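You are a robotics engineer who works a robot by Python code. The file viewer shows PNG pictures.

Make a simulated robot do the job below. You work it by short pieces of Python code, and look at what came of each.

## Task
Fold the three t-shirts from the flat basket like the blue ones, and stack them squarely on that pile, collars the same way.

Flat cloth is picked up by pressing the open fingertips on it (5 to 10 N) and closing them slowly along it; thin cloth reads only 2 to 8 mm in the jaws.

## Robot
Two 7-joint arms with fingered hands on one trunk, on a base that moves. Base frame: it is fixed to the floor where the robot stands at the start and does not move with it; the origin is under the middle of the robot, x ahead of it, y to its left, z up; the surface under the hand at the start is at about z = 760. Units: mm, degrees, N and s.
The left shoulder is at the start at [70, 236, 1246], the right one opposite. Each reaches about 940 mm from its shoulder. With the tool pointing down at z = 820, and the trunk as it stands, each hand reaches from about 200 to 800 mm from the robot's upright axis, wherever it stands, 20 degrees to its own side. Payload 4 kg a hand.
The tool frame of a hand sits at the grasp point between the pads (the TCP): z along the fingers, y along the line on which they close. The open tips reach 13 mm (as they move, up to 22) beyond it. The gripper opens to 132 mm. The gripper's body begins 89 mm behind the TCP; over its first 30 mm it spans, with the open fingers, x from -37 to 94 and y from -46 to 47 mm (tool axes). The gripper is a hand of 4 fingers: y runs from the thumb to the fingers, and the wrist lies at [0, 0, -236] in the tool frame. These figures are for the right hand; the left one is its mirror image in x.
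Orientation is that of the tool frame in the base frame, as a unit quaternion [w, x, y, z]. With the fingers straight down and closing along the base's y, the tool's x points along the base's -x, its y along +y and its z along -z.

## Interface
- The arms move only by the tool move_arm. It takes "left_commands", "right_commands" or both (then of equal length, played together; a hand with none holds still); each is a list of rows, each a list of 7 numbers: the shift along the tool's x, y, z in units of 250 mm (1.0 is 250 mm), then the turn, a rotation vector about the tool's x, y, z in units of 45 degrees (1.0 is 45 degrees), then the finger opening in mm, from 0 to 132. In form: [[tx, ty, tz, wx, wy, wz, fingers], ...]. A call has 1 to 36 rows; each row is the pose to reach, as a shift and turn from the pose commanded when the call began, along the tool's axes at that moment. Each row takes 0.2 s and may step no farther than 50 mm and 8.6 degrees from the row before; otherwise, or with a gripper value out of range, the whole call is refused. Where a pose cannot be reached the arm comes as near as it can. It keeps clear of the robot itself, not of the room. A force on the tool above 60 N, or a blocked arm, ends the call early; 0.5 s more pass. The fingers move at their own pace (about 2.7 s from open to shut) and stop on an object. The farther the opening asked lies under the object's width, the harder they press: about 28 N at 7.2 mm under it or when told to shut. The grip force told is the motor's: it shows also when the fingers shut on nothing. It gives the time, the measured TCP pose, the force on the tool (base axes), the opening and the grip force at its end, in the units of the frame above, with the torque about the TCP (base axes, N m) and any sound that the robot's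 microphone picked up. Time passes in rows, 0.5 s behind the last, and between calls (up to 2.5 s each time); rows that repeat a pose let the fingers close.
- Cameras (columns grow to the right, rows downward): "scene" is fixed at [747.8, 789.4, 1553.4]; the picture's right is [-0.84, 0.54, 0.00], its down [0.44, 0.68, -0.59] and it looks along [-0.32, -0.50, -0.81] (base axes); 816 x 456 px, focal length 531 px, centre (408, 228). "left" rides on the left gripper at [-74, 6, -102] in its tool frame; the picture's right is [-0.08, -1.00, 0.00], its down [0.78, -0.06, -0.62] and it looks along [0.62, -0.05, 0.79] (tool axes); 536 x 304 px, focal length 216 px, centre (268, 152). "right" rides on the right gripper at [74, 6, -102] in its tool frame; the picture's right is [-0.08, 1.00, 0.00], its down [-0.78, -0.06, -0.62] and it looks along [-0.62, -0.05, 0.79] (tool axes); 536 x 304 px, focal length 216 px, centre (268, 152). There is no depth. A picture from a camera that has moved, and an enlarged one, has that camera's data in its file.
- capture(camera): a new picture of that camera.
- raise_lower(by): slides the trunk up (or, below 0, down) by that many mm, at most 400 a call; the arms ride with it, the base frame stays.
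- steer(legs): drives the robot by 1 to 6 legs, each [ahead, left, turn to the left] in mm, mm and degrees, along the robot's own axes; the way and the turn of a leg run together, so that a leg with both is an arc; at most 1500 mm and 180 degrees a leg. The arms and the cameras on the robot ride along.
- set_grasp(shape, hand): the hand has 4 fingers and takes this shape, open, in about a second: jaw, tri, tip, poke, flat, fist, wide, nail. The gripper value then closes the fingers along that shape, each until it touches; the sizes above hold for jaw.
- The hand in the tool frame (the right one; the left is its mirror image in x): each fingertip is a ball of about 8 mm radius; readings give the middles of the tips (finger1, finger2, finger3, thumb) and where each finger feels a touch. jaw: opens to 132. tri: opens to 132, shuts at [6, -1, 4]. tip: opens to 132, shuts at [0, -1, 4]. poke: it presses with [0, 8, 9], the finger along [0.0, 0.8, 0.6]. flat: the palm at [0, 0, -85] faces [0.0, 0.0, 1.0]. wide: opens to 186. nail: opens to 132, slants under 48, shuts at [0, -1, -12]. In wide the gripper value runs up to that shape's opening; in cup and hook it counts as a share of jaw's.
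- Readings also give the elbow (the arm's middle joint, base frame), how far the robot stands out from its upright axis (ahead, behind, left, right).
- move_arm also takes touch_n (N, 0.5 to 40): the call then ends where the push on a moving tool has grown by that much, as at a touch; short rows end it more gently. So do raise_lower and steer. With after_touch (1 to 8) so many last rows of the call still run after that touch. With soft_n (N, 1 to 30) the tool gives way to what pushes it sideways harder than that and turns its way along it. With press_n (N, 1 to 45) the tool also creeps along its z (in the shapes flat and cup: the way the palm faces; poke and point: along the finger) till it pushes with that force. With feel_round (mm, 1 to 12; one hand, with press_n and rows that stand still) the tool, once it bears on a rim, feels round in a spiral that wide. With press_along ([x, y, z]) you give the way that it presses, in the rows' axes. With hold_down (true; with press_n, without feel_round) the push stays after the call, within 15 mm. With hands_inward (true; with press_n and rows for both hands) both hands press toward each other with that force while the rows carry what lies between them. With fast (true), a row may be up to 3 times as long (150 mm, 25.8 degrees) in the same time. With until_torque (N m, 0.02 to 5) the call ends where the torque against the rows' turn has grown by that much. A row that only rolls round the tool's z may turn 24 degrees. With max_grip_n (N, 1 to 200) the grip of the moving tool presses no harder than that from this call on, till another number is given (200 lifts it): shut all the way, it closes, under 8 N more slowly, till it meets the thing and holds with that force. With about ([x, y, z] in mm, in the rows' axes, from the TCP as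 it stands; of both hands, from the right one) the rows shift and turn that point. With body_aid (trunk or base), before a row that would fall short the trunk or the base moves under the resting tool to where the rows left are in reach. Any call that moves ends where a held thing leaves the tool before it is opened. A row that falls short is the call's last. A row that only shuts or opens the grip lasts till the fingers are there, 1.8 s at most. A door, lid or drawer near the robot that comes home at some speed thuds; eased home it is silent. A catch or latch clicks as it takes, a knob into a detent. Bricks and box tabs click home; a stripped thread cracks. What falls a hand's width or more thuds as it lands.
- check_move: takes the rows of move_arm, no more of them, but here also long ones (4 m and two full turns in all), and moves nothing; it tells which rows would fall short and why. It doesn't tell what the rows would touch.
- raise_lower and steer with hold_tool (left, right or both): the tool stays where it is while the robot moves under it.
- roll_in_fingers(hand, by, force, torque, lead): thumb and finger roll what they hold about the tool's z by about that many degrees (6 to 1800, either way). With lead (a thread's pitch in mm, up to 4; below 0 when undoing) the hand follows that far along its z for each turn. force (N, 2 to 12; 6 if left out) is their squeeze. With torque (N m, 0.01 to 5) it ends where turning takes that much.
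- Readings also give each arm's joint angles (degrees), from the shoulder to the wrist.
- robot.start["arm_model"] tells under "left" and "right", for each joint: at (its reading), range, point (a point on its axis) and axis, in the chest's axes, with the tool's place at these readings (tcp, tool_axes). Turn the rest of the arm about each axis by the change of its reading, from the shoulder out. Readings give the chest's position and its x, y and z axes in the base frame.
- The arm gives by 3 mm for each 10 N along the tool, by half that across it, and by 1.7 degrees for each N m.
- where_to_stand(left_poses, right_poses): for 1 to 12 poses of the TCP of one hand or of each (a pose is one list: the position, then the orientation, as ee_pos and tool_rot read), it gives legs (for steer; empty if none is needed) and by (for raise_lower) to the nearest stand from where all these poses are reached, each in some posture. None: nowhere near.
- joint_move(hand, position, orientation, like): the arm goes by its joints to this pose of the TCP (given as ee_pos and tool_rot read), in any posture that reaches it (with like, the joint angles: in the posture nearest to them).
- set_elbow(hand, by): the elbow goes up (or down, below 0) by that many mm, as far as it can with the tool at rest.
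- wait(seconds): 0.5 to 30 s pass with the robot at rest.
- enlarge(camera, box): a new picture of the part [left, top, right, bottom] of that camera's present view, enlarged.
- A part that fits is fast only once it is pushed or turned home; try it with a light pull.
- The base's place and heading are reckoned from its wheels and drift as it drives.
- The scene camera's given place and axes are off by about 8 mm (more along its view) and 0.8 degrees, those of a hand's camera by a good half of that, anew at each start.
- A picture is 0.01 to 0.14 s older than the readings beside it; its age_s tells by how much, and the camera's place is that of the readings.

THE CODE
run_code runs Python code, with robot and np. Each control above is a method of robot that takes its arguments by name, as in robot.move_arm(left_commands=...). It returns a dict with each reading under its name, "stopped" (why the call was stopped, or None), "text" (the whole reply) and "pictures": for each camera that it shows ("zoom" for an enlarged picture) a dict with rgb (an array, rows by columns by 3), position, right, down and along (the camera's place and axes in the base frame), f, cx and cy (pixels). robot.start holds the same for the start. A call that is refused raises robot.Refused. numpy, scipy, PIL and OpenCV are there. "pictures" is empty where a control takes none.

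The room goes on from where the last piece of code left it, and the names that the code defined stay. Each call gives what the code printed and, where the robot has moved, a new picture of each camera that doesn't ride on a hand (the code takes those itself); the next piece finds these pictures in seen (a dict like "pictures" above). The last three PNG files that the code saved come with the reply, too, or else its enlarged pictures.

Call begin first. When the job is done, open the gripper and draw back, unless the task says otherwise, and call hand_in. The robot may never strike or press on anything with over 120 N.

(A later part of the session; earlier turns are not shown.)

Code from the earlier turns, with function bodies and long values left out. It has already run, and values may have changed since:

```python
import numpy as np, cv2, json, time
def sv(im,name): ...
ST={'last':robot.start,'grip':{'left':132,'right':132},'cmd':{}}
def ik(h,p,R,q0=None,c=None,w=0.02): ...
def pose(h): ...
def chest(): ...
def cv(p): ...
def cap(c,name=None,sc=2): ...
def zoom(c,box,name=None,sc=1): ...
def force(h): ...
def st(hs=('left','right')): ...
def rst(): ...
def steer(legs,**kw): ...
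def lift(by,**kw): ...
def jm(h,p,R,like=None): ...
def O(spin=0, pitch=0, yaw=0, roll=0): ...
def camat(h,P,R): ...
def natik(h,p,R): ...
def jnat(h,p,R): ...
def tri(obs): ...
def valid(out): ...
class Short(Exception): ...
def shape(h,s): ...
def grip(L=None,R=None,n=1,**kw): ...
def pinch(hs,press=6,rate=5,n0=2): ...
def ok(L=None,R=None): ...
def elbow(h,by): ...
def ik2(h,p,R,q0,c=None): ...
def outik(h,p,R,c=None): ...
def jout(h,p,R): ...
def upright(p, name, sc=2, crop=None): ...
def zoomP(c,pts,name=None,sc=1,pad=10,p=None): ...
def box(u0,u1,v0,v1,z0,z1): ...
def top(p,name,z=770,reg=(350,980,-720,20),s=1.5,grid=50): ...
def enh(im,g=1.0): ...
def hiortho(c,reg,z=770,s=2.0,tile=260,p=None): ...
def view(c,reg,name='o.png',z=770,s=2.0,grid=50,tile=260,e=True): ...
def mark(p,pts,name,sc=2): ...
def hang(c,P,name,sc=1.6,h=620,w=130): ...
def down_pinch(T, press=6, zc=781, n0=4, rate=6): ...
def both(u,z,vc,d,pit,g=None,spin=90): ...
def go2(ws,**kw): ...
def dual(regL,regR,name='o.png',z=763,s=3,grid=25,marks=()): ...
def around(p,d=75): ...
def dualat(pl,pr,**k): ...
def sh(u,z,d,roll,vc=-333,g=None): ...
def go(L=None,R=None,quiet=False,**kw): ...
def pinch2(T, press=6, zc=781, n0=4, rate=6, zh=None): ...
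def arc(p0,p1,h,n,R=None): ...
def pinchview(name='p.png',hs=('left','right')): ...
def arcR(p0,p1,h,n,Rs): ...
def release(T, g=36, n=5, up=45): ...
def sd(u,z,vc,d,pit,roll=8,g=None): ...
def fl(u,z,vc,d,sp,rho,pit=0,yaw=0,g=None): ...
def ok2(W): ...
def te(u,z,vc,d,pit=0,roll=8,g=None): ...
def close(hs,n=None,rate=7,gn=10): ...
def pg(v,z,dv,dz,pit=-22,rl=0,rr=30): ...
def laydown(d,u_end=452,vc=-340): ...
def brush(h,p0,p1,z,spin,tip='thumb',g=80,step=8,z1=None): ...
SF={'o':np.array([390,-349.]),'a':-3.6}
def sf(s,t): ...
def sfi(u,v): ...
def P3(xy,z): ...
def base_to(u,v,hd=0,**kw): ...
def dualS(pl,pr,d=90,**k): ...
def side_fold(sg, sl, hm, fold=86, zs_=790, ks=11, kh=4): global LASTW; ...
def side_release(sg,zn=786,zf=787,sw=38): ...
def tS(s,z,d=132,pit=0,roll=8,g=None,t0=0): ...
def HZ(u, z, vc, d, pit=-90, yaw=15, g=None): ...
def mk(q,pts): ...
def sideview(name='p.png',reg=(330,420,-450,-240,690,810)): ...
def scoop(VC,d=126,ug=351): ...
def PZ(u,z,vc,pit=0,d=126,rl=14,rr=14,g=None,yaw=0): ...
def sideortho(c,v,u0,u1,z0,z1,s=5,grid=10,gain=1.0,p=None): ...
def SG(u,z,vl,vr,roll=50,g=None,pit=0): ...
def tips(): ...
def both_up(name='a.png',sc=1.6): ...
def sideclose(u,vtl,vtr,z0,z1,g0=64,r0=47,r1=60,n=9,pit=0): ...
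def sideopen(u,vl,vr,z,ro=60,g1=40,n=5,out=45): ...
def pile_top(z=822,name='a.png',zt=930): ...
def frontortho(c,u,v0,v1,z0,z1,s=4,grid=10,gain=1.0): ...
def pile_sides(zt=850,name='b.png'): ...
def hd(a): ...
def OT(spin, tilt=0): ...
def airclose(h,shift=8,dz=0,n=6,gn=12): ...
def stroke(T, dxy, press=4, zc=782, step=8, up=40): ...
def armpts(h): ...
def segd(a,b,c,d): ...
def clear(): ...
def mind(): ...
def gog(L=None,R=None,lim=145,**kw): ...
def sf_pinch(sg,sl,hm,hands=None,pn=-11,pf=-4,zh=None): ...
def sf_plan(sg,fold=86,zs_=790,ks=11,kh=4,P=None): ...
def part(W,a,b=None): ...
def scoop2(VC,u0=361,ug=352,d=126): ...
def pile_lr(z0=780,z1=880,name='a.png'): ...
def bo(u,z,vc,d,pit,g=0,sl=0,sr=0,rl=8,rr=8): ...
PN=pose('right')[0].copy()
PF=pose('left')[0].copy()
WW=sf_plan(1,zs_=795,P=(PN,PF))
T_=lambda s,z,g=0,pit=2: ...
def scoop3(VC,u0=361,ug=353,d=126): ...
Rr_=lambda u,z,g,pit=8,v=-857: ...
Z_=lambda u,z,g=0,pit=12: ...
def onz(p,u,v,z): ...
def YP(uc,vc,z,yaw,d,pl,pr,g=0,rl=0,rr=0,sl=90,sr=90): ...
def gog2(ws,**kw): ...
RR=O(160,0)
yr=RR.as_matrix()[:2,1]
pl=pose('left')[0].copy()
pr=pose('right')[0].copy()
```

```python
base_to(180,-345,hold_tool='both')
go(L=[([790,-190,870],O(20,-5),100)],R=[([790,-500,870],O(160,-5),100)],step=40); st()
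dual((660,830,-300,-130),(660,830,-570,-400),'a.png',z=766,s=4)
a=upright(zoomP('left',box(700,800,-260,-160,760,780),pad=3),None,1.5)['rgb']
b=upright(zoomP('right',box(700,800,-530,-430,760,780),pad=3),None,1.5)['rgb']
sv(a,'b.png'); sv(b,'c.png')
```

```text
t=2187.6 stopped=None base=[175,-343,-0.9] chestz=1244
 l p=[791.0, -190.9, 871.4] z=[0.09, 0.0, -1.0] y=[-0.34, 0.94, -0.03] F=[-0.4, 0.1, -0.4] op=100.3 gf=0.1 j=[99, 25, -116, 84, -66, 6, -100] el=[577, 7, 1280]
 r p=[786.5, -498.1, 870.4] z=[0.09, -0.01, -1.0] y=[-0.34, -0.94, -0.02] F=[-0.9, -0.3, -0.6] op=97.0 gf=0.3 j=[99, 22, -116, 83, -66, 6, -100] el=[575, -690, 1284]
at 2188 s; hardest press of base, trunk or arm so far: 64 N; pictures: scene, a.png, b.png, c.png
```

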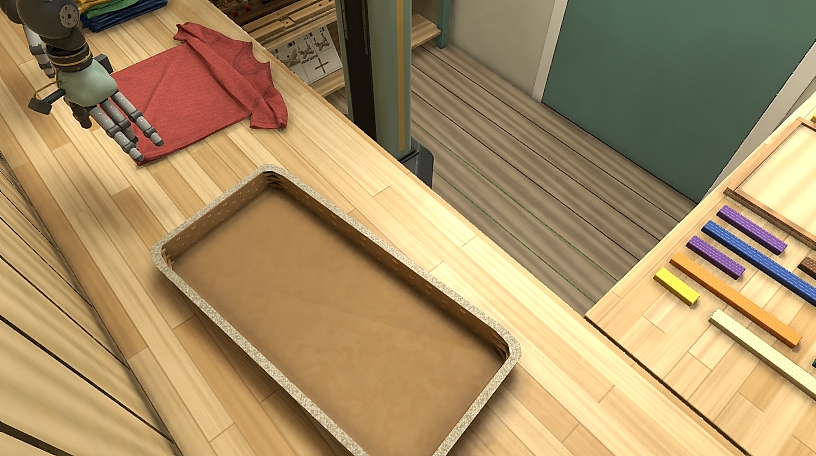

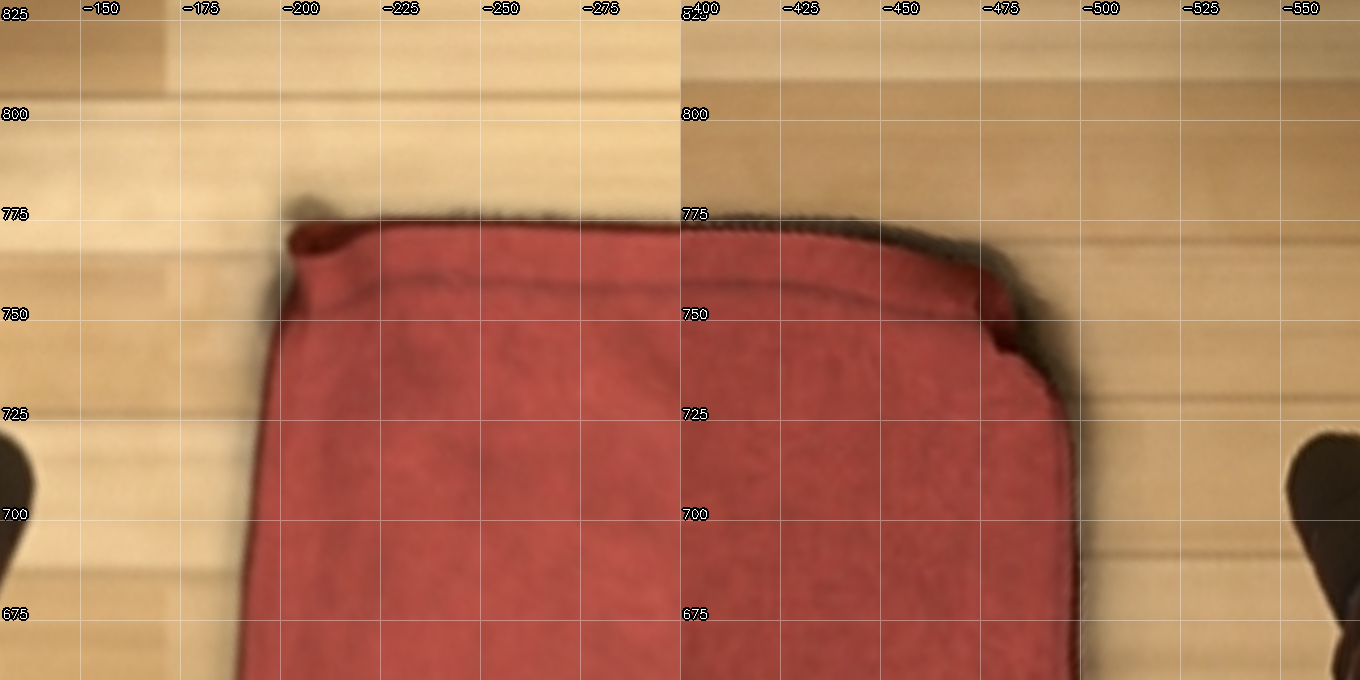

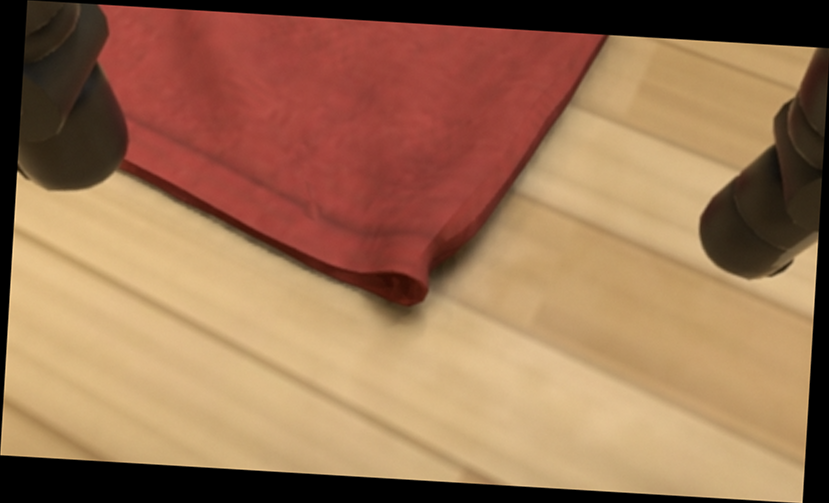

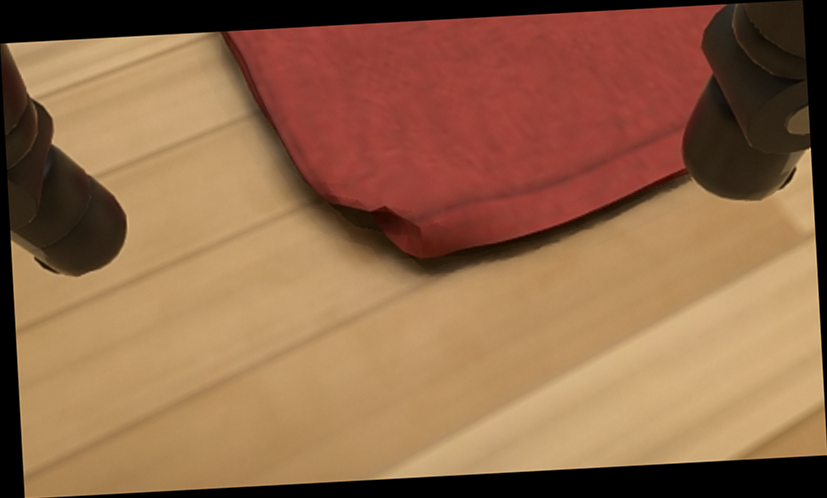

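```python
pinch2({'left':([763,-228],O(90,-3),36,(-12,0)),'right':([760,-446],O(90,-3),36,(-12,0))},press=7,zc=780,n0=5,zh=820)
pl=pose('left')[0].copy(); pr=pose('right')[0].copy()
go(L=[(pl+[6,0,25],O(90,-5),0),(pl+[25,2,55],O(90,-8),0),(pl+[45,2,70],O(90,-10),0)],R=[(pr+[6,0,25],O(90,-5),0),(pr+[27,-2,55],O(90,-8),0),(pr+[47,-2,70],O(90,-10),0)],step=12); st()
both_up('a.png')
```

```text
left pinched at [ 749.1 -227.9  774.9] op 0.2 F [0.3 1.1 6.7]
right pinched at [ 748.  -444.7  774.2] op 0.0 F [-0.8  0.2  6.8]
t=2197.1 stopped=None base=[175,-343,-0.9] chestz=1255
 l p=[795.3, -224.7, 843.2] z=[0.18, -0.0, -0.98] y=[-0.98, -0.0, -0.18] F=[-0.5, 0.5, 0.0] op=0.2 gf=14.5 j=[86, 24, -103, 82, -70, -10, -31] el=[580, -1, 1226]
 r p=[794.7, -447.8, 843.2] z=[0.17, 0.0, -0.98] y=[-0.98, -0.0, -0.17] F=[-0.3, 0.3, -0.1] op=0.5 gf=15.0 j=[87, 19, -103, 79, -70, -9, -31] el=[582, -672, 1229]
at 2198 s; hardest press of base, trunk or arm so far: 64 N; pictures: scene, a.png
```

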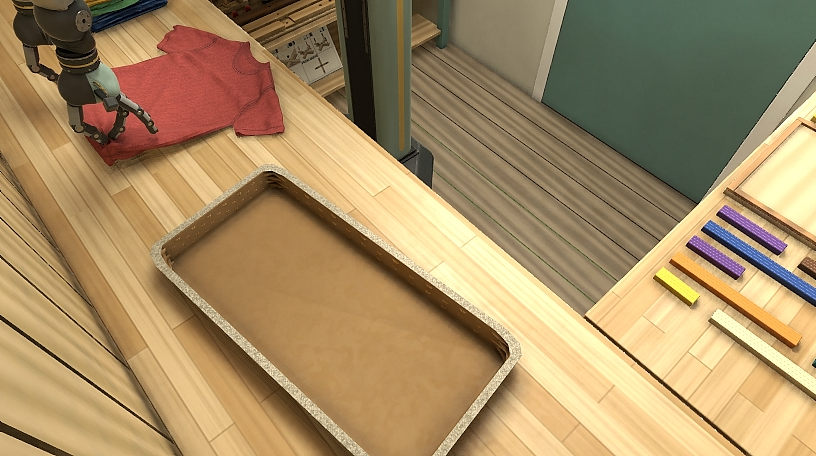

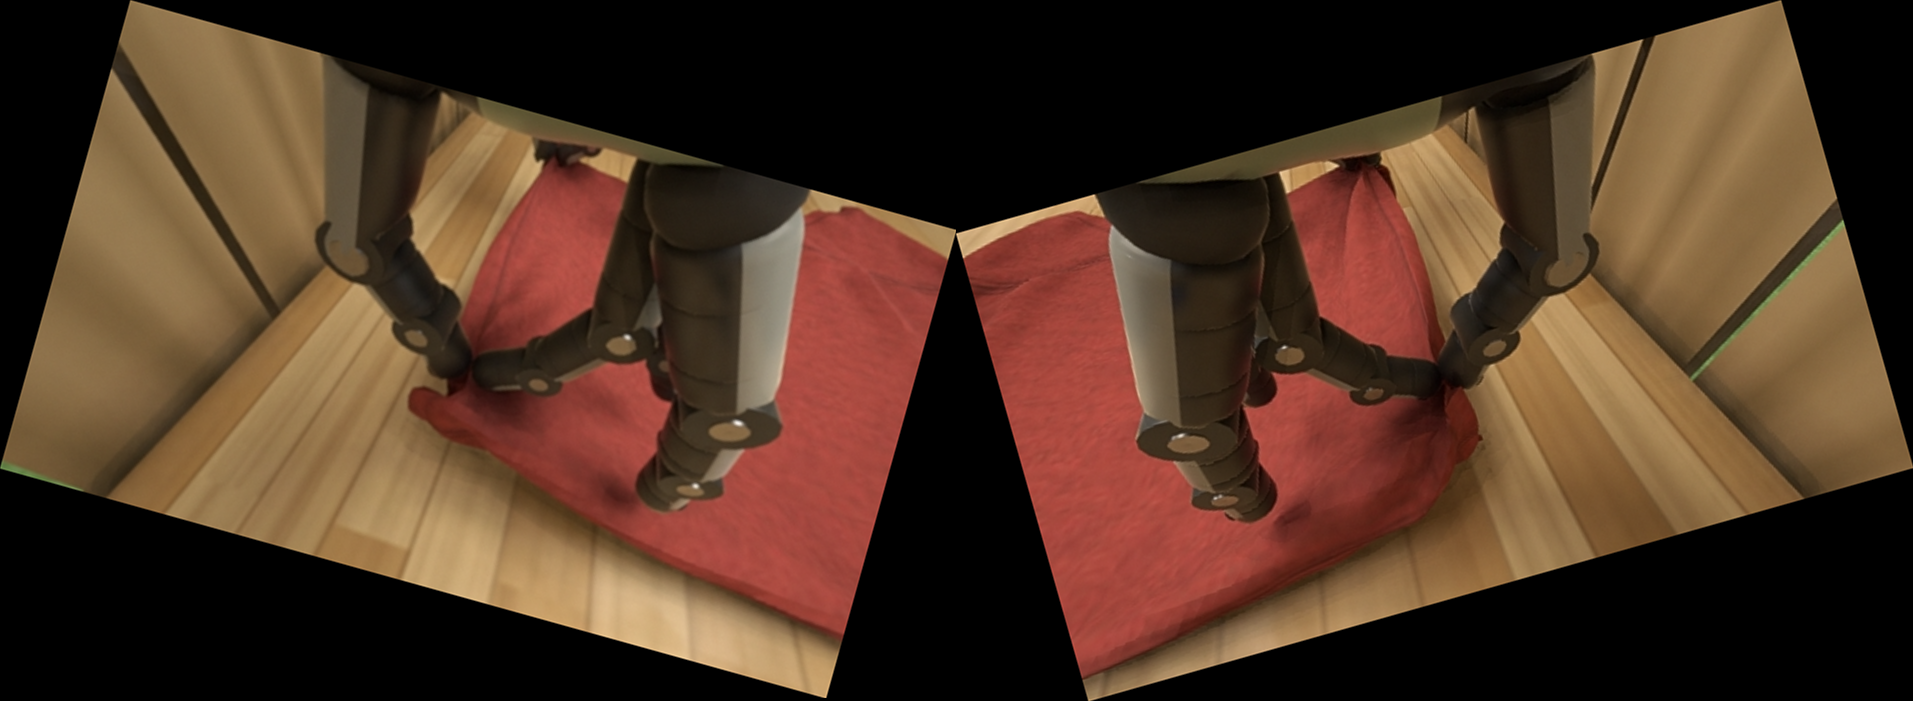

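```python
go(L=[([822,-226,838],O(90,-10),0),([832,-232,825],O(90,-10),0)],R=[([822,-450,838],O(90,-10,0,roll=-8),0),([832,-458,825],O(90,-10,0,roll=-15),0)],step=12)
b=upright(zoomP('right',box(760,870,-530,-420,760,830),pad=3),None,1.5)['rgb']; sv(b,'c.png')
st()
view('scene',(380,900,-640,-40),'b.png',z=765,s=1.6)
```

```text
t=2201.1 stopped=None base=[175,-343,-0.9] chestz=1255
 l p=[833.8, -232.6, 821.6] z=[0.18, -0.0, -0.98] y=[-0.98, -0.0, -0.18] F=[-0.4, -1.3, -0.2] op=0.1 gf=15.1 j=[84, 18, -104, 68, -67, -7, -38] el=[589, -35, 1214]
 r p=[832.0, -457.9, 823.5] z=[0.17, -0.26, -0.95] y=[-0.98, 0.0, -0.18] F=[-0.1, 0.3, 0.6] op=0.5 gf=14.5 j=[86, 3, -111, 55, -76, -9, -34] el=[592, -574, 1218]
at 2201 s; hardest press of base, trunk or arm so far: 64 N; pictures: scene, c.png, b.png
```

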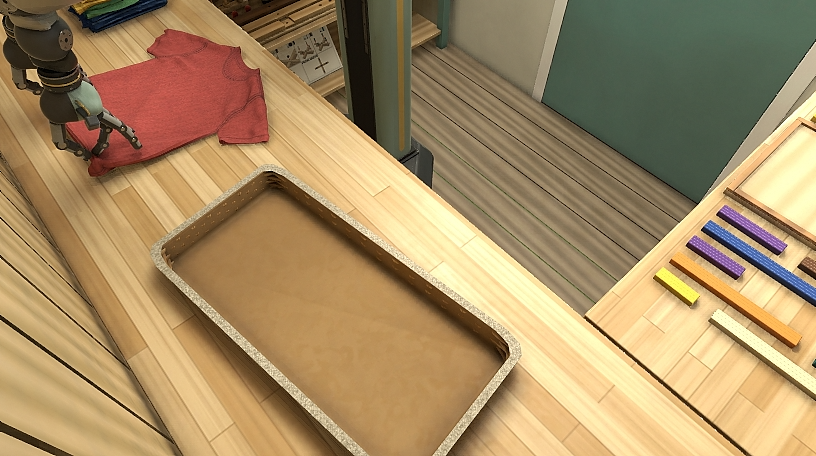

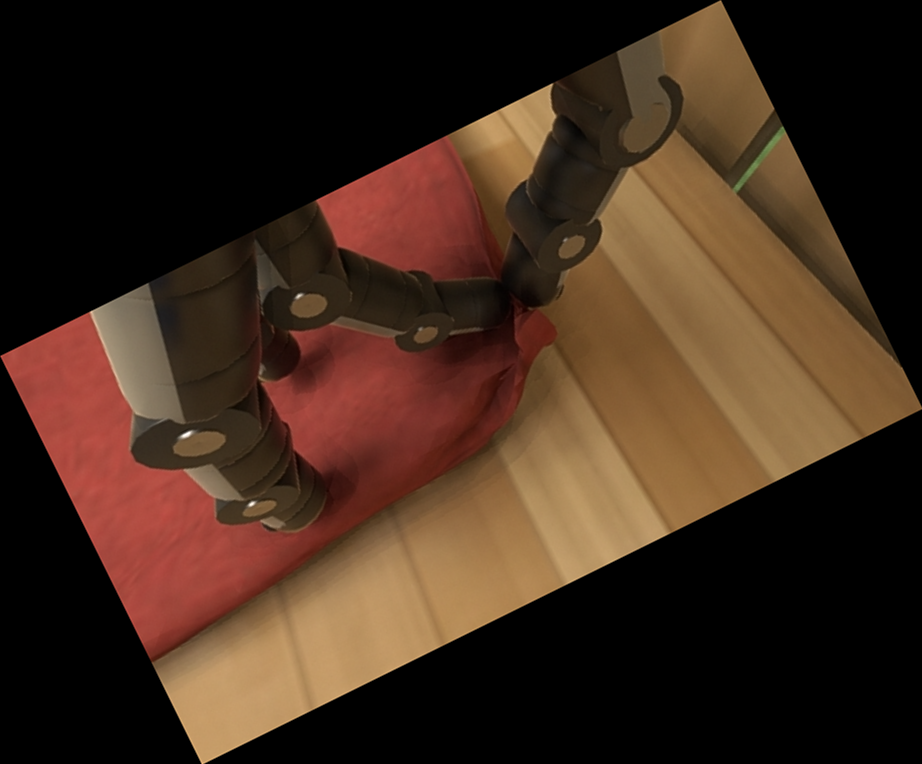

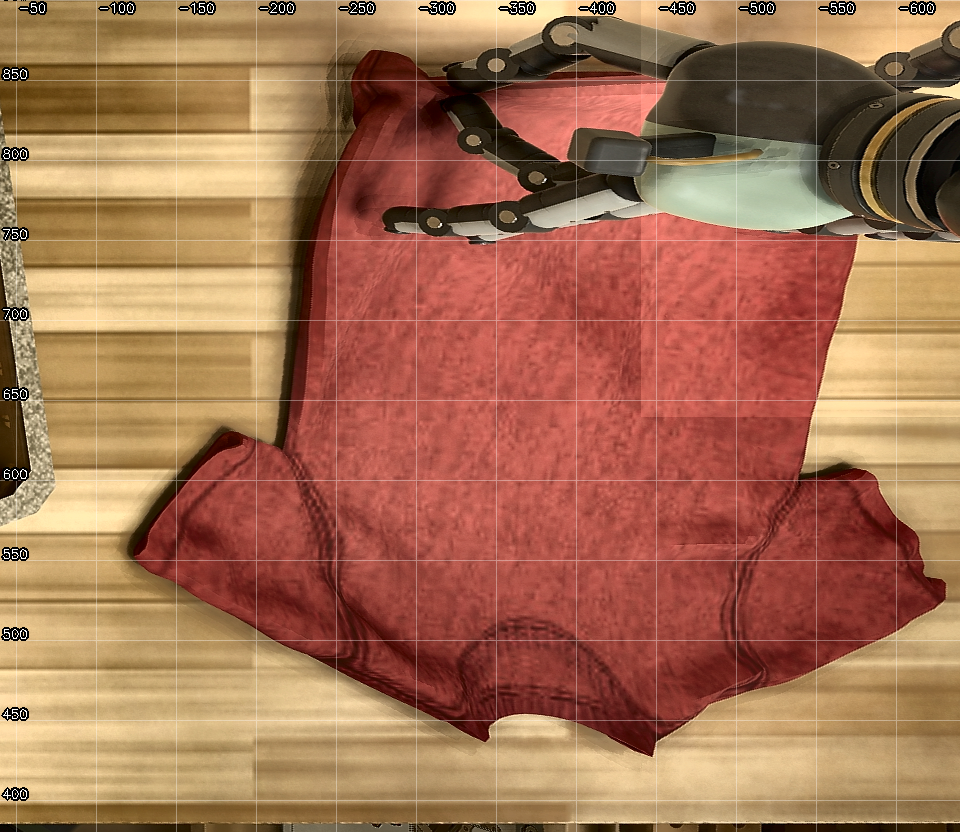

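```python
go(L=[([834,-230,805],O(90,-6),0),([835,-228,790],O(90,-4),0),([836,-228,781],O(90,-3),0)],R=[([835,-452,805],O(90,-6,0,roll=-10),0),([838,-444,790],O(90,-4,0,roll=-4),0),([840,-442,781],O(90,-3),0)],step=8)
release({'left':(16,0),'right':(16,0)},g=36,up=50)
go(L=[([850,-190,870],O(20,-8),100)],R=[([850,-500,870],O(160,-8),100)],step=40); st()
dual((730,900,-300,-130),(730,900,-570,-400),'a.png',z=766,s=4)
a=upright(zoomP('left',box(780,880,-260,-160,760,780),pad=3),None,1.2)['rgb']
b=upright(zoomP('right',box(780,880,-530,-430,760,780),pad=3),None,1.2)['rgb']
sv(a,'b.png'); sv(b,'c.png')
```

```text
t=2209.9 stopped=None base=[175,-343,-0.9] chestz=1255
 l p=[849.8, -189.6, 865.1] z=[0.14, -0.0, -0.99] y=[-0.34, 0.94, -0.05] F=[-0.1, -0.6, 0.1] op=99.5 gf=0.1 j=[98, 18, -122, 70, -59, 10, -104] el=[589, -31, 1286]
 r p=[849.9, -499.2, 867.2] z=[0.14, 0.0, -0.99] y=[-0.34, -0.94, -0.05] F=[-0.1, -0.3, 0.0] op=98.8 gf=0.0 j=[97, 16, -121, 68, -60, 10, -106] el=[581, -659, 1284]
at 2210 s; hardest press of base, trunk or arm so far: 64 N; pictures: scene, a.png, b.png, c.png
```

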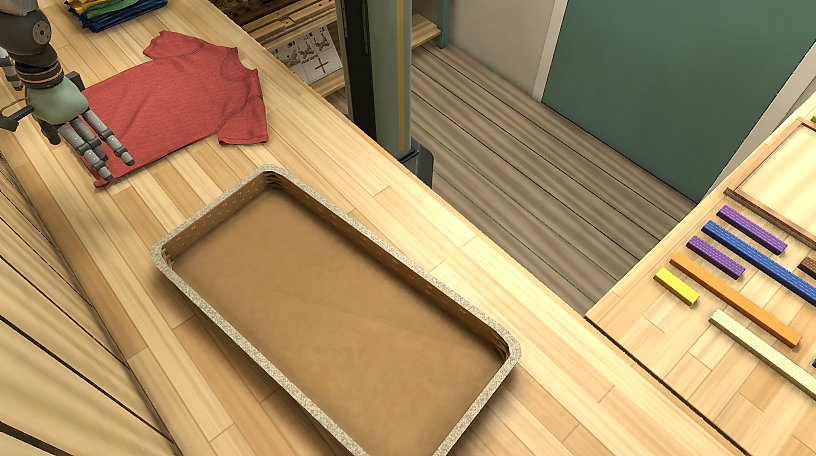

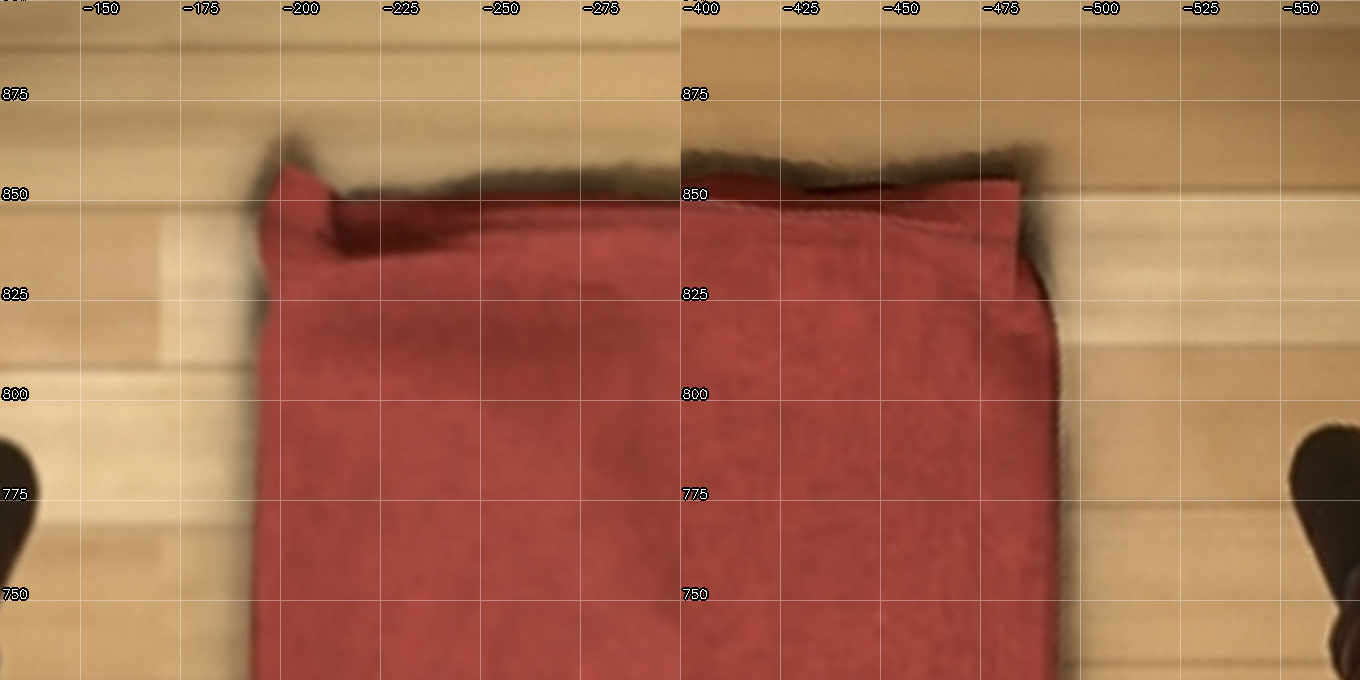

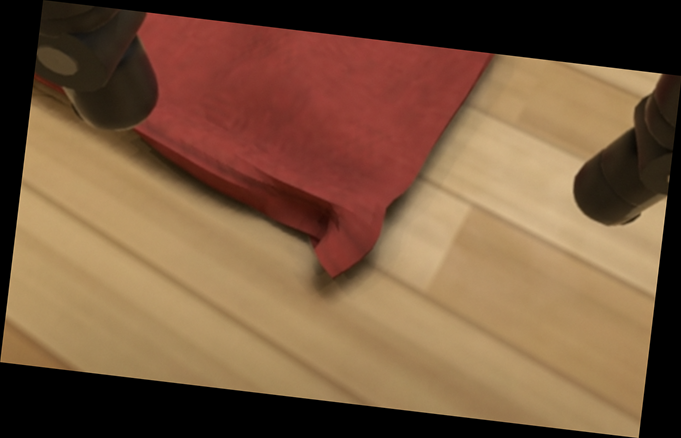

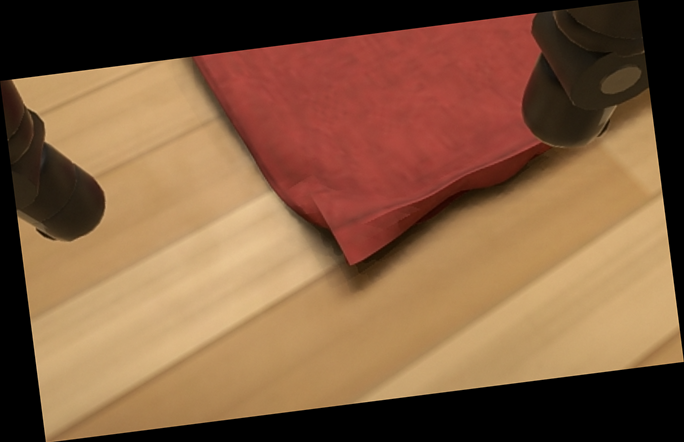

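```python
RL=O(140,-8); RR=O(40,-8)
yl=RL.as_matrix()[:2,1]; yr=RR.as_matrix()[:2,1]
go(L=[([846,-204,840],O(80,-8),40),([846,-204,825],RL,36)],R=[([845,-478,840],O(100,-8),40),([845,-478,825],RR,36)],step=35)
pinch2({'left':([846,-204],O(140,-4),36,6*yl),'right':([845,-479],O(40,-4),36,6*yr)},press=7,zc=782,n0=5)
pl=pose('left')[0].copy(); pr=pose('right')[0].copy()
for k,dz in ((3,20),(9,32),(14,32)):
    go(L=[(pl+[k*.4,k,dz],O(140,-6),0)],R=[(pr+[k*.4,-k,dz],O(40,-6),0)],step=8); print(k,np.round(force('left'),1),np.round(force('right'),1))
st(); both_up('a.png')
```

```text
left pinched at [ 842.8 -207.2  776.8] op 0.0 F [-0.1 -1.2  9.2]
right pinched at [ 844.4 -474.   776.8] op 0.0 F [-0.3  0.   8. ]
3 [ 0.3  0.2 -0.2] [-0.1 -0.3 -0.3]
!! right off by 6.4 0.4
STOP: None []
9 [ 0.4 -1.  -0.3] [-0.3  1.  -0.4]
14 [-0.2 -1.6  0.5] [ 0.2  2.6 -0.6]
t=2222.1 stopped=None base=[175,-343,-0.9] chestz=1254
 l p=[850.1, -193.9, 805.8] z=[0.1, -0.0, -0.99] y=[-0.64, -0.76, -0.06] F=[-0.2, -1.6, 0.5] op=0.0 gf=15.5 j=[79, 17, -96, 54, -72, -7, -3] el=[588, -40, 1187]
 r p=[848.8, -488.0, 809.2] z=[0.1, 0.01, -0.99] y=[-0.64, 0.77, -0.06] F=[0.2, 2.6, -0.6] op=0.0 gf=15.4 j=[79, 14, -94, 52, -73, -8, -3] el=[581, -641, 1190]
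at 2223 s; hardest press of base, trunk or arm so far: 64 N; pictures: scene, a.png
```

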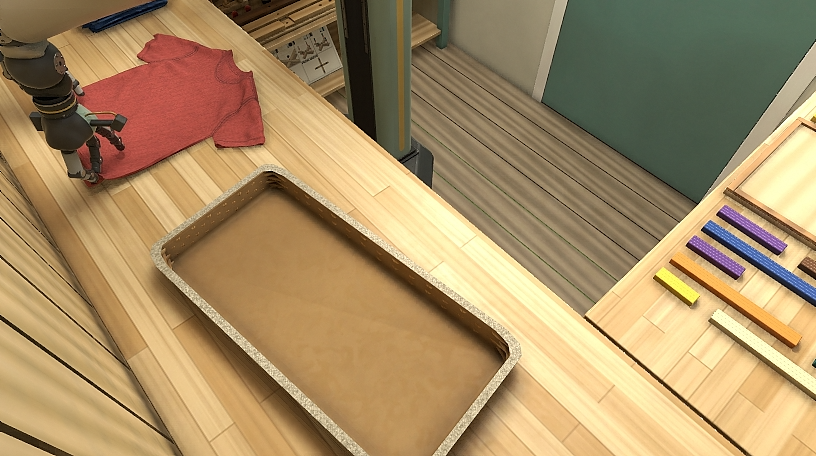

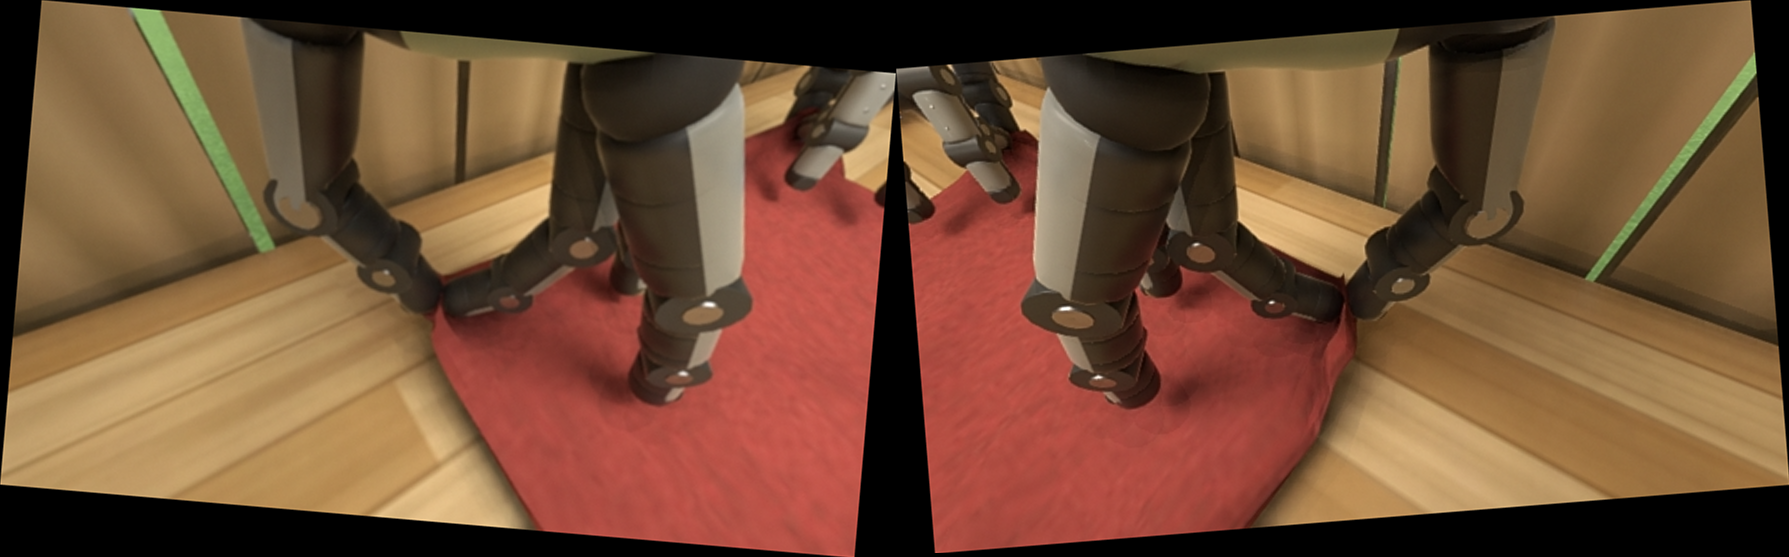

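```python
go(L=[([850,-194,790],O(140,-5),0),([851,-194,781],O(140,-4),0)],R=[([850,-488,790],O(40,-5),0),([851,-488,781],O(40,-4),0)],step=8)
release({'left':-12*yl,'right':-12*yr},g=36,up=50)
go(L=[([800,-170,880],O(80,-8),100),([760,-150,900],O(20,-5),110)],R=[([800,-510,880],O(100,-8),100),([760,-540,900],O(160,-5),110)],step=40); st()
dual((560,900,-340,-90),(560,900,-600,-350),'a.png',z=766,s=2.6)
go(L=[([600,-110,900],O(20,0),110)],R=[([600,-570,900],O(160,0),110)],step=40); st()
dual((400,700,-400,-70),(400,700,-620,-290),'b.png',z=766,s=2.6)
```

```text
t=2230.9 stopped=None base=[175,-343,-0.9] chestz=1261
 l p=[760.9, -149.3, 897.2] z=[0.09, -0.0, -1.0] y=[-0.34, 0.94, -0.03] F=[-0.3, 0.8, 0.3] op=108.9 gf=0.0 j=[96, 35, -108, 92, -72, 0, -102] el=[553, 61, 1280]
 r p=[757.0, -541.2, 901.1] z=[0.09, 0.0, -1.0] y=[-0.33, -0.94, -0.03] F=[1.3, 0.0, 0.0] op=106.8 gf=0.2 j=[99, 33, -112, 93, -70, 2, -101] el=[549, -749, 1298]
t=2232.5 stopped=None base=[175,-343,-0.9] chestz=1261
 l p=[603.1, -110.1, 898.3] z=[-0.0, 0.0, -1.0] y=[-0.34, 0.94, 0.0] F=[0.0, -0.5, -0.4] op=108.9 gf=0.1 j=[103, 50, -116, 124, -73, -2, -88] el=[495, 134, 1299]
 r p=[599.9, -571.1, 901.6] z=[0.0, -0.0, -1.0] y=[-0.34, -0.94, -0.0] F=[-0.4, 0.1, -0.3] op=106.8 gf=0.2 j=[103, 47, -115, 124, -72, -2, -86] el=[493, -816, 1307]
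at 2233 s; hardest press of base, trunk or arm so far: 64 N; pictures: scene, a.png, b.png
```

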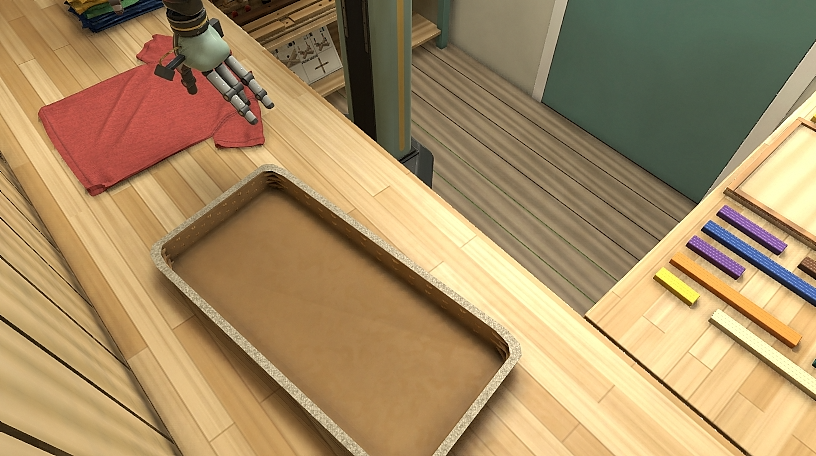

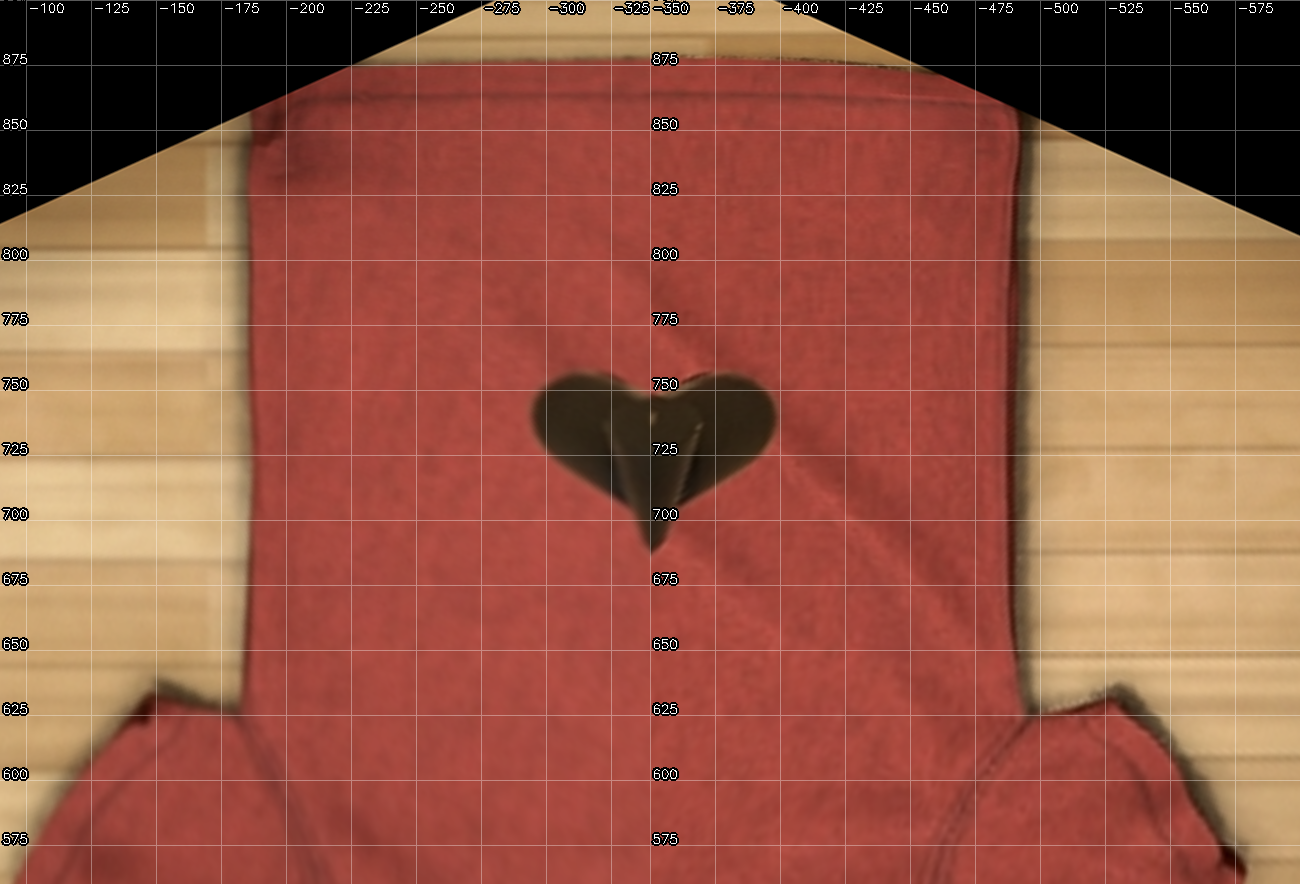

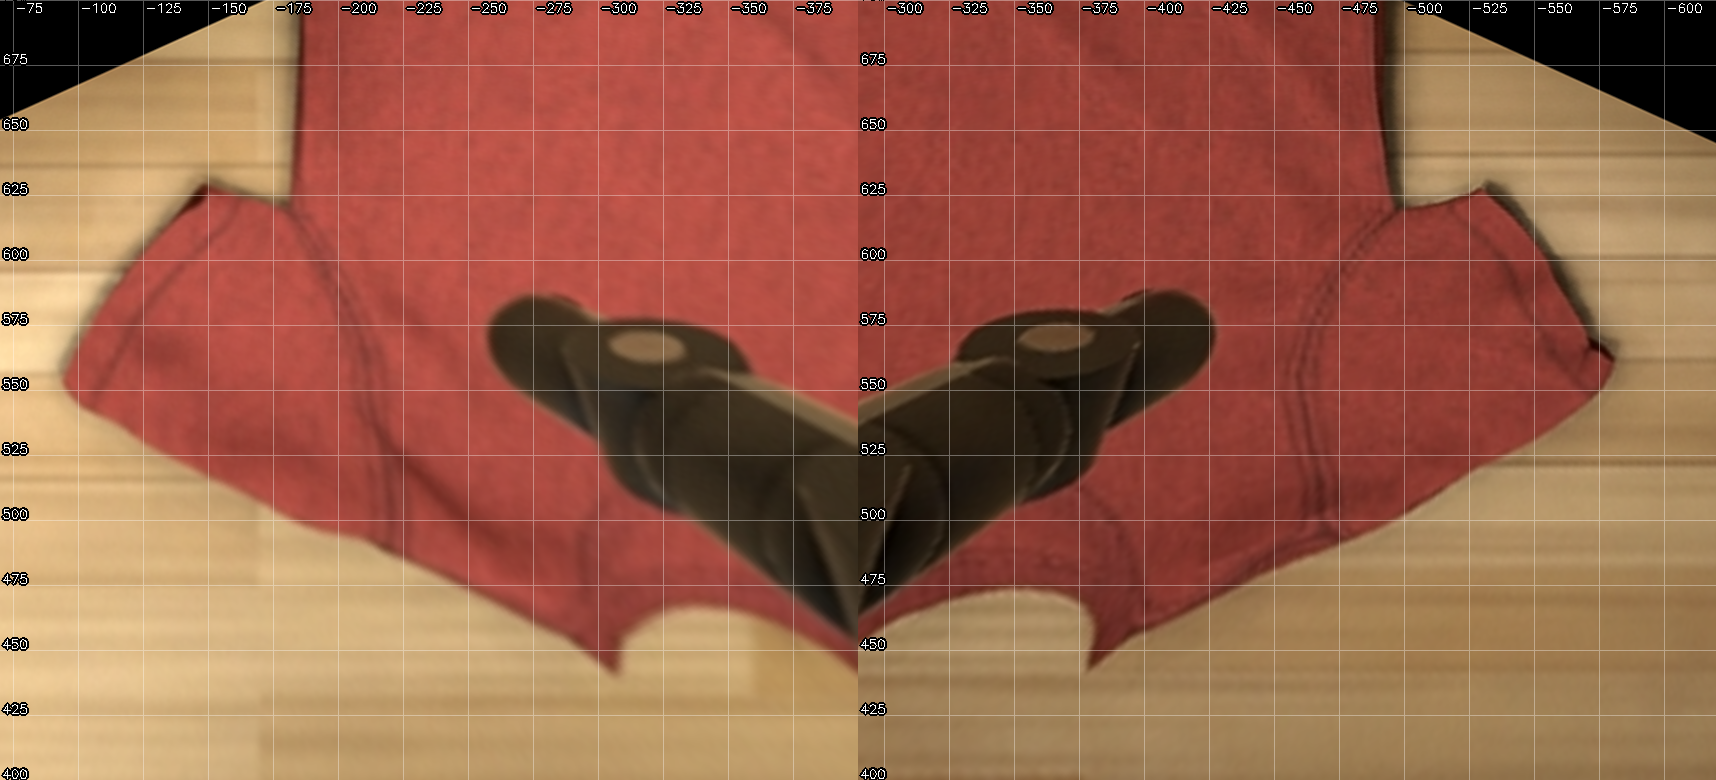

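```python
SF.update(o=np.array([442.,-340.]),a=0.0)
gog(L=[([560,-170,920],O(100,-5),60),([520,-250,920],O(170,-10),40)],R=[([720,-450,920],O(80,-4),60),([800,-330,920],O(5,-4),40)],step=45)
base_to(208,-505); st()
sl=(114,-225); hm=(412,-140)
gog(L=[(P3(sf(sl[0],sl[1]+70),870),O(180,-11),36),(P3(sf(*sl),815),O(180,-11),36)],R=[(P3(sf(*hm),870),O(0,-4),36),(P3(sf(*hm),815),O(0,-4),36)],step=35); st()
dualS(sf(*sl),sf(*hm),80,name='a.png',z=766,s=3.4)
```

```text
gap 325; gap 285; 
t=2240.1 stopped=None base=[209,-500,-0.8] chestz=1261
 l p=[554.7, -406.8, 917.8] z=[0.17, 0.01, -0.99] y=[-0.17, -0.98, -0.04] F=[-0.9, -0.3, 0.6] op=39.5 gf=0.1 j=[107, 20, -114, 141, -71, -13, 108] el=[611, -178, 1346]
 r p=[832.4, -488.6, 922.7] z=[0.07, 0.0, -1.0] y=[-0.09, 1.0, -0.0] F=[-0.8, 0.3, -0.9] op=39.2 gf=0.1 j=[98, -2, -111, 62, -73, 13, 60] el=[624, -701, 1297]
gap 227; gap 175; 
t=2242.9 stopped=None base=[209,-500,-0.7] chestz=1258
 l p=[558.2, -565.3, 813.9] z=[0.19, 0.0, -0.98] y=[-0.0, -1.0, -0.0] F=[0.1, -0.5, -0.4] op=35.8 gf=0.1 j=[91, -9, -117, 111, -70, -18, 119] el=[625, -350, 1249]
 r p=[853.0, -478.7, 814.7] z=[0.07, 0.0, -1.0] y=[-0.0, 1.0, 0.0] F=[-0.3, 0.5, 0.9] op=34.4 gf=0.1 j=[86, -11, -118, 41, -66, 13, 56] el=[613, -651, 1218]
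at 2243 s; hardest press of base, trunk or arm so far: 64 N; pictures: scene, a.png
```

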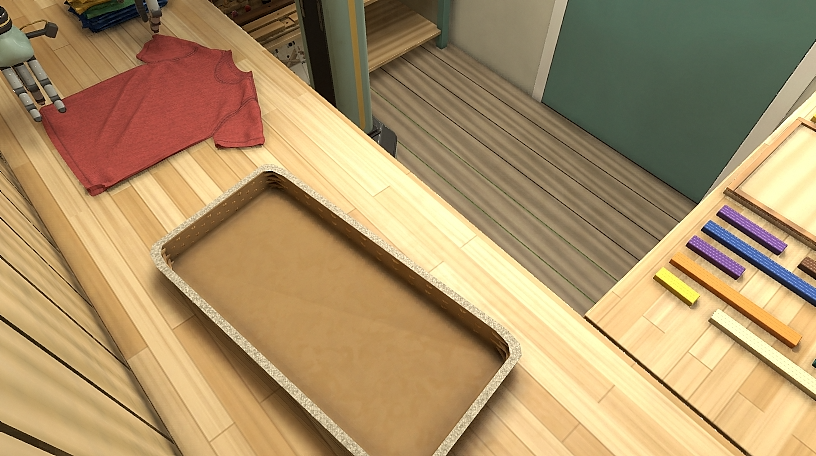

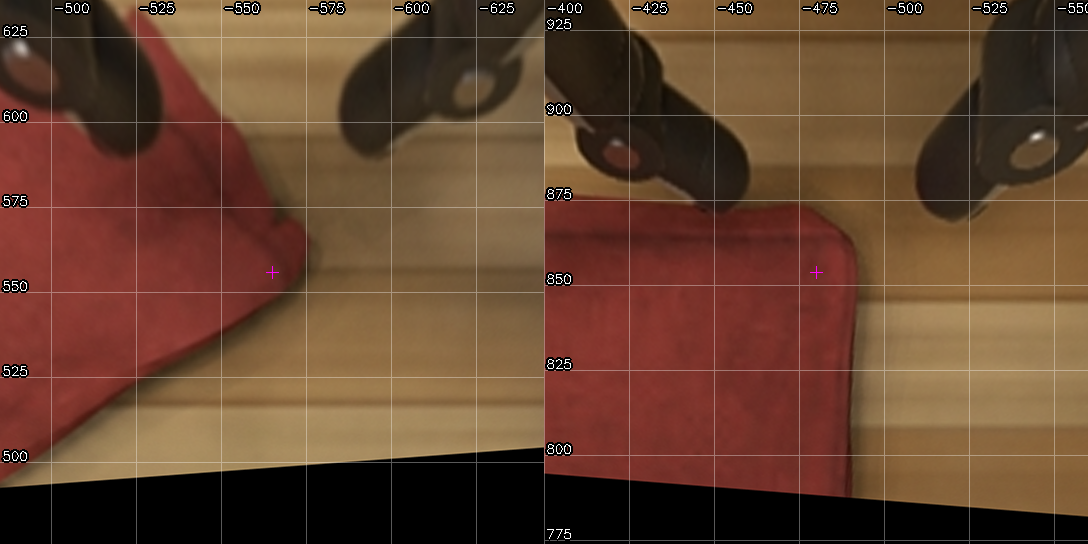

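```python
sf_pinch(-1,(116,-221),(412,-140))
PN=pose('left')[0].copy(); PF=pose('right')[0].copy()
WW=sf_plan(-1,zs_=790,P=(PN,PF))
go(**part(WW,0,4)); st(); print('gap',mind())
both_up('a.png')
```

```text
left pinched at [ 559.  -542.2  773. ] op 11.9 F [-0.3 -2.2  6.8]
right pinched at [ 859.1 -463.9  774.4] op 9.3 F [-0.4  0.3 -0.5]
Traceback (most recent call last):
  File "code372", line 1, in <module>
    sf_pinch(-1,(116,-221),(412,-140))
    ~~~~~~~~^^^^^^^^^^^^^^^^^^^^^^^^^^
  File "code205", line 6, in sf_pinch
    pinch2(T,zh=zh,zc=780,press=7,n0=5); print('gap',mind())
    ~~~~~~^^^^^^^^^^^^^^^^^^^^^^^^^^^^^
  File "code50", line 14, in pinch2
    if r['stopped']: raise Short(r['stopped'])
                     ^^^^^^^^^^^^^^^^^^^^^^^^^
Short: stopped in row 11 (right hand): the arm was blocked (forearm on the other arm); the commanded pose is now the measured one
at 2248 s; hardest press of base, trunk or arm so far: 64 N; pictures: scene
```

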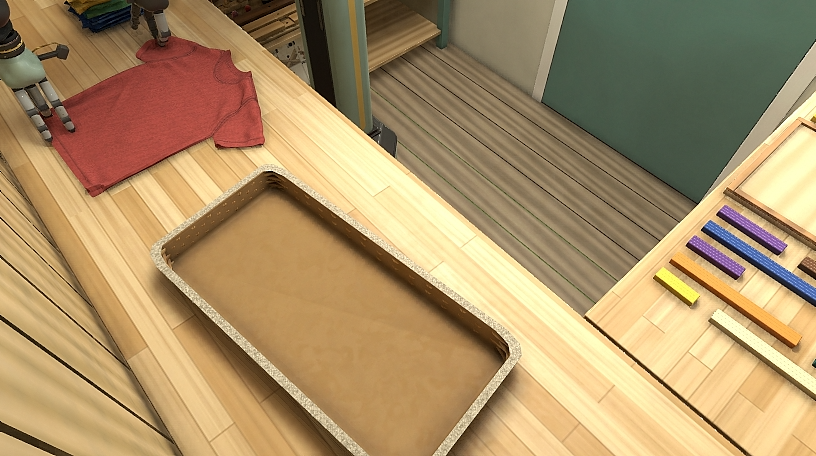

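```python
st(); print(mind())
for h in ('left','right'): print(h,[np.round(x) for x in armpts(h)])
print(ST['grip'])
```

```text
t=2247.4 stopped=stopped in row 11 (right hand): the arm was blocked (forearm on the other arm); the commanded pose is now the measured one base=[209,-500,-0.7] chestz=1262
 l p=[559.0, -542.2, 773.0] z=[0.19, 0.0, -0.98] y=[-0.0, -1.0, -0.0] F=[-0.3, -2.2, 6.8] op=11.9 gf=15.0 j=[86, -6, -122, 109, -66, -23, 115] el=[624, -335, 1223]
 r p=[859.1, -463.9, 774.4] z=[0.08, 0.0, -1.0] y=[0.0, 1.0, 0.0] F=[-0.4, 0.3, -0.5] op=9.3 gf=15.0 j=[77, -21, -129, 20, -61, 23, 53] el=[583, -592, 1175]
139
left [array([ 624., -335., 1223.]), array([ 515., -543., 1005.]), array([ 540., -543.,  871.])]
right [array([ 583., -592., 1175.]), array([ 841., -465., 1010.]), array([ 851., -464.,  874.])]
{'left': 0, 'right': 0}
at 2248 s; hardest press of base, trunk or arm so far: 64 N; pictures: none, as the robot has not moved
```

```python
pr=pose('right')[0].copy(); pl=pose('left')[0].copy()
go(R=[(pr,O(0,-11),0)],step=10); print(mind()); st()
lift(-30,hold_tool='both'); print(mind()); st()
pinchview('a.png')
```

```text
177
t=2250.3 stopped=None base=[209,-500,-0.7] chestz=1263
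 l p=[559.0, -543.7, 774.3] z=[0.19, 0.0, -0.98] y=[-0.0, -1.0, -0.0] F=[0.7, -0.8, 4.7] op=9.8 gf=15.3 j=[86, -6, -122, 109, -65, -24, 115] el=[626, -331, 1224]
 r p=[856.6, -463.3, 775.7] z=[0.19, 0.01, -0.98] y=[-0.0, 1.0, 0.01] F=[-0.5, -1.7, 4.0] op=8.3 gf=15.4 j=[79, -10, -113, 42, -61, -1, 55] el=[609, -653, 1185]
183
t=2251.6 stopped=None base=[209,-500,-0.7] chestz=1234
 l p=[559.0, -543.6, 774.3] z=[0.19, 0.0, -0.98] y=[-0.0, -1.0, -0.0] F=[-1.3, -0.3, 3.4] op=9.7 gf=14.5 j=[89, -6, -119, 112, -68, -21, 117] el=[627, -330, 1216]
 r p=[856.4, -463.0, 775.6] z=[0.19, 0.01, -0.98] y=[-0.0, 1.0, 0.01] F=[-0.1, -0.5, 4.1] op=8.3 gf=15.3 j=[82, -8, -110, 47, -64, -2, 57] el=[614, -666, 1174]
at 2252 s; hardest press of base, trunk or arm so far: 64 N; pictures: scene, a.png
```

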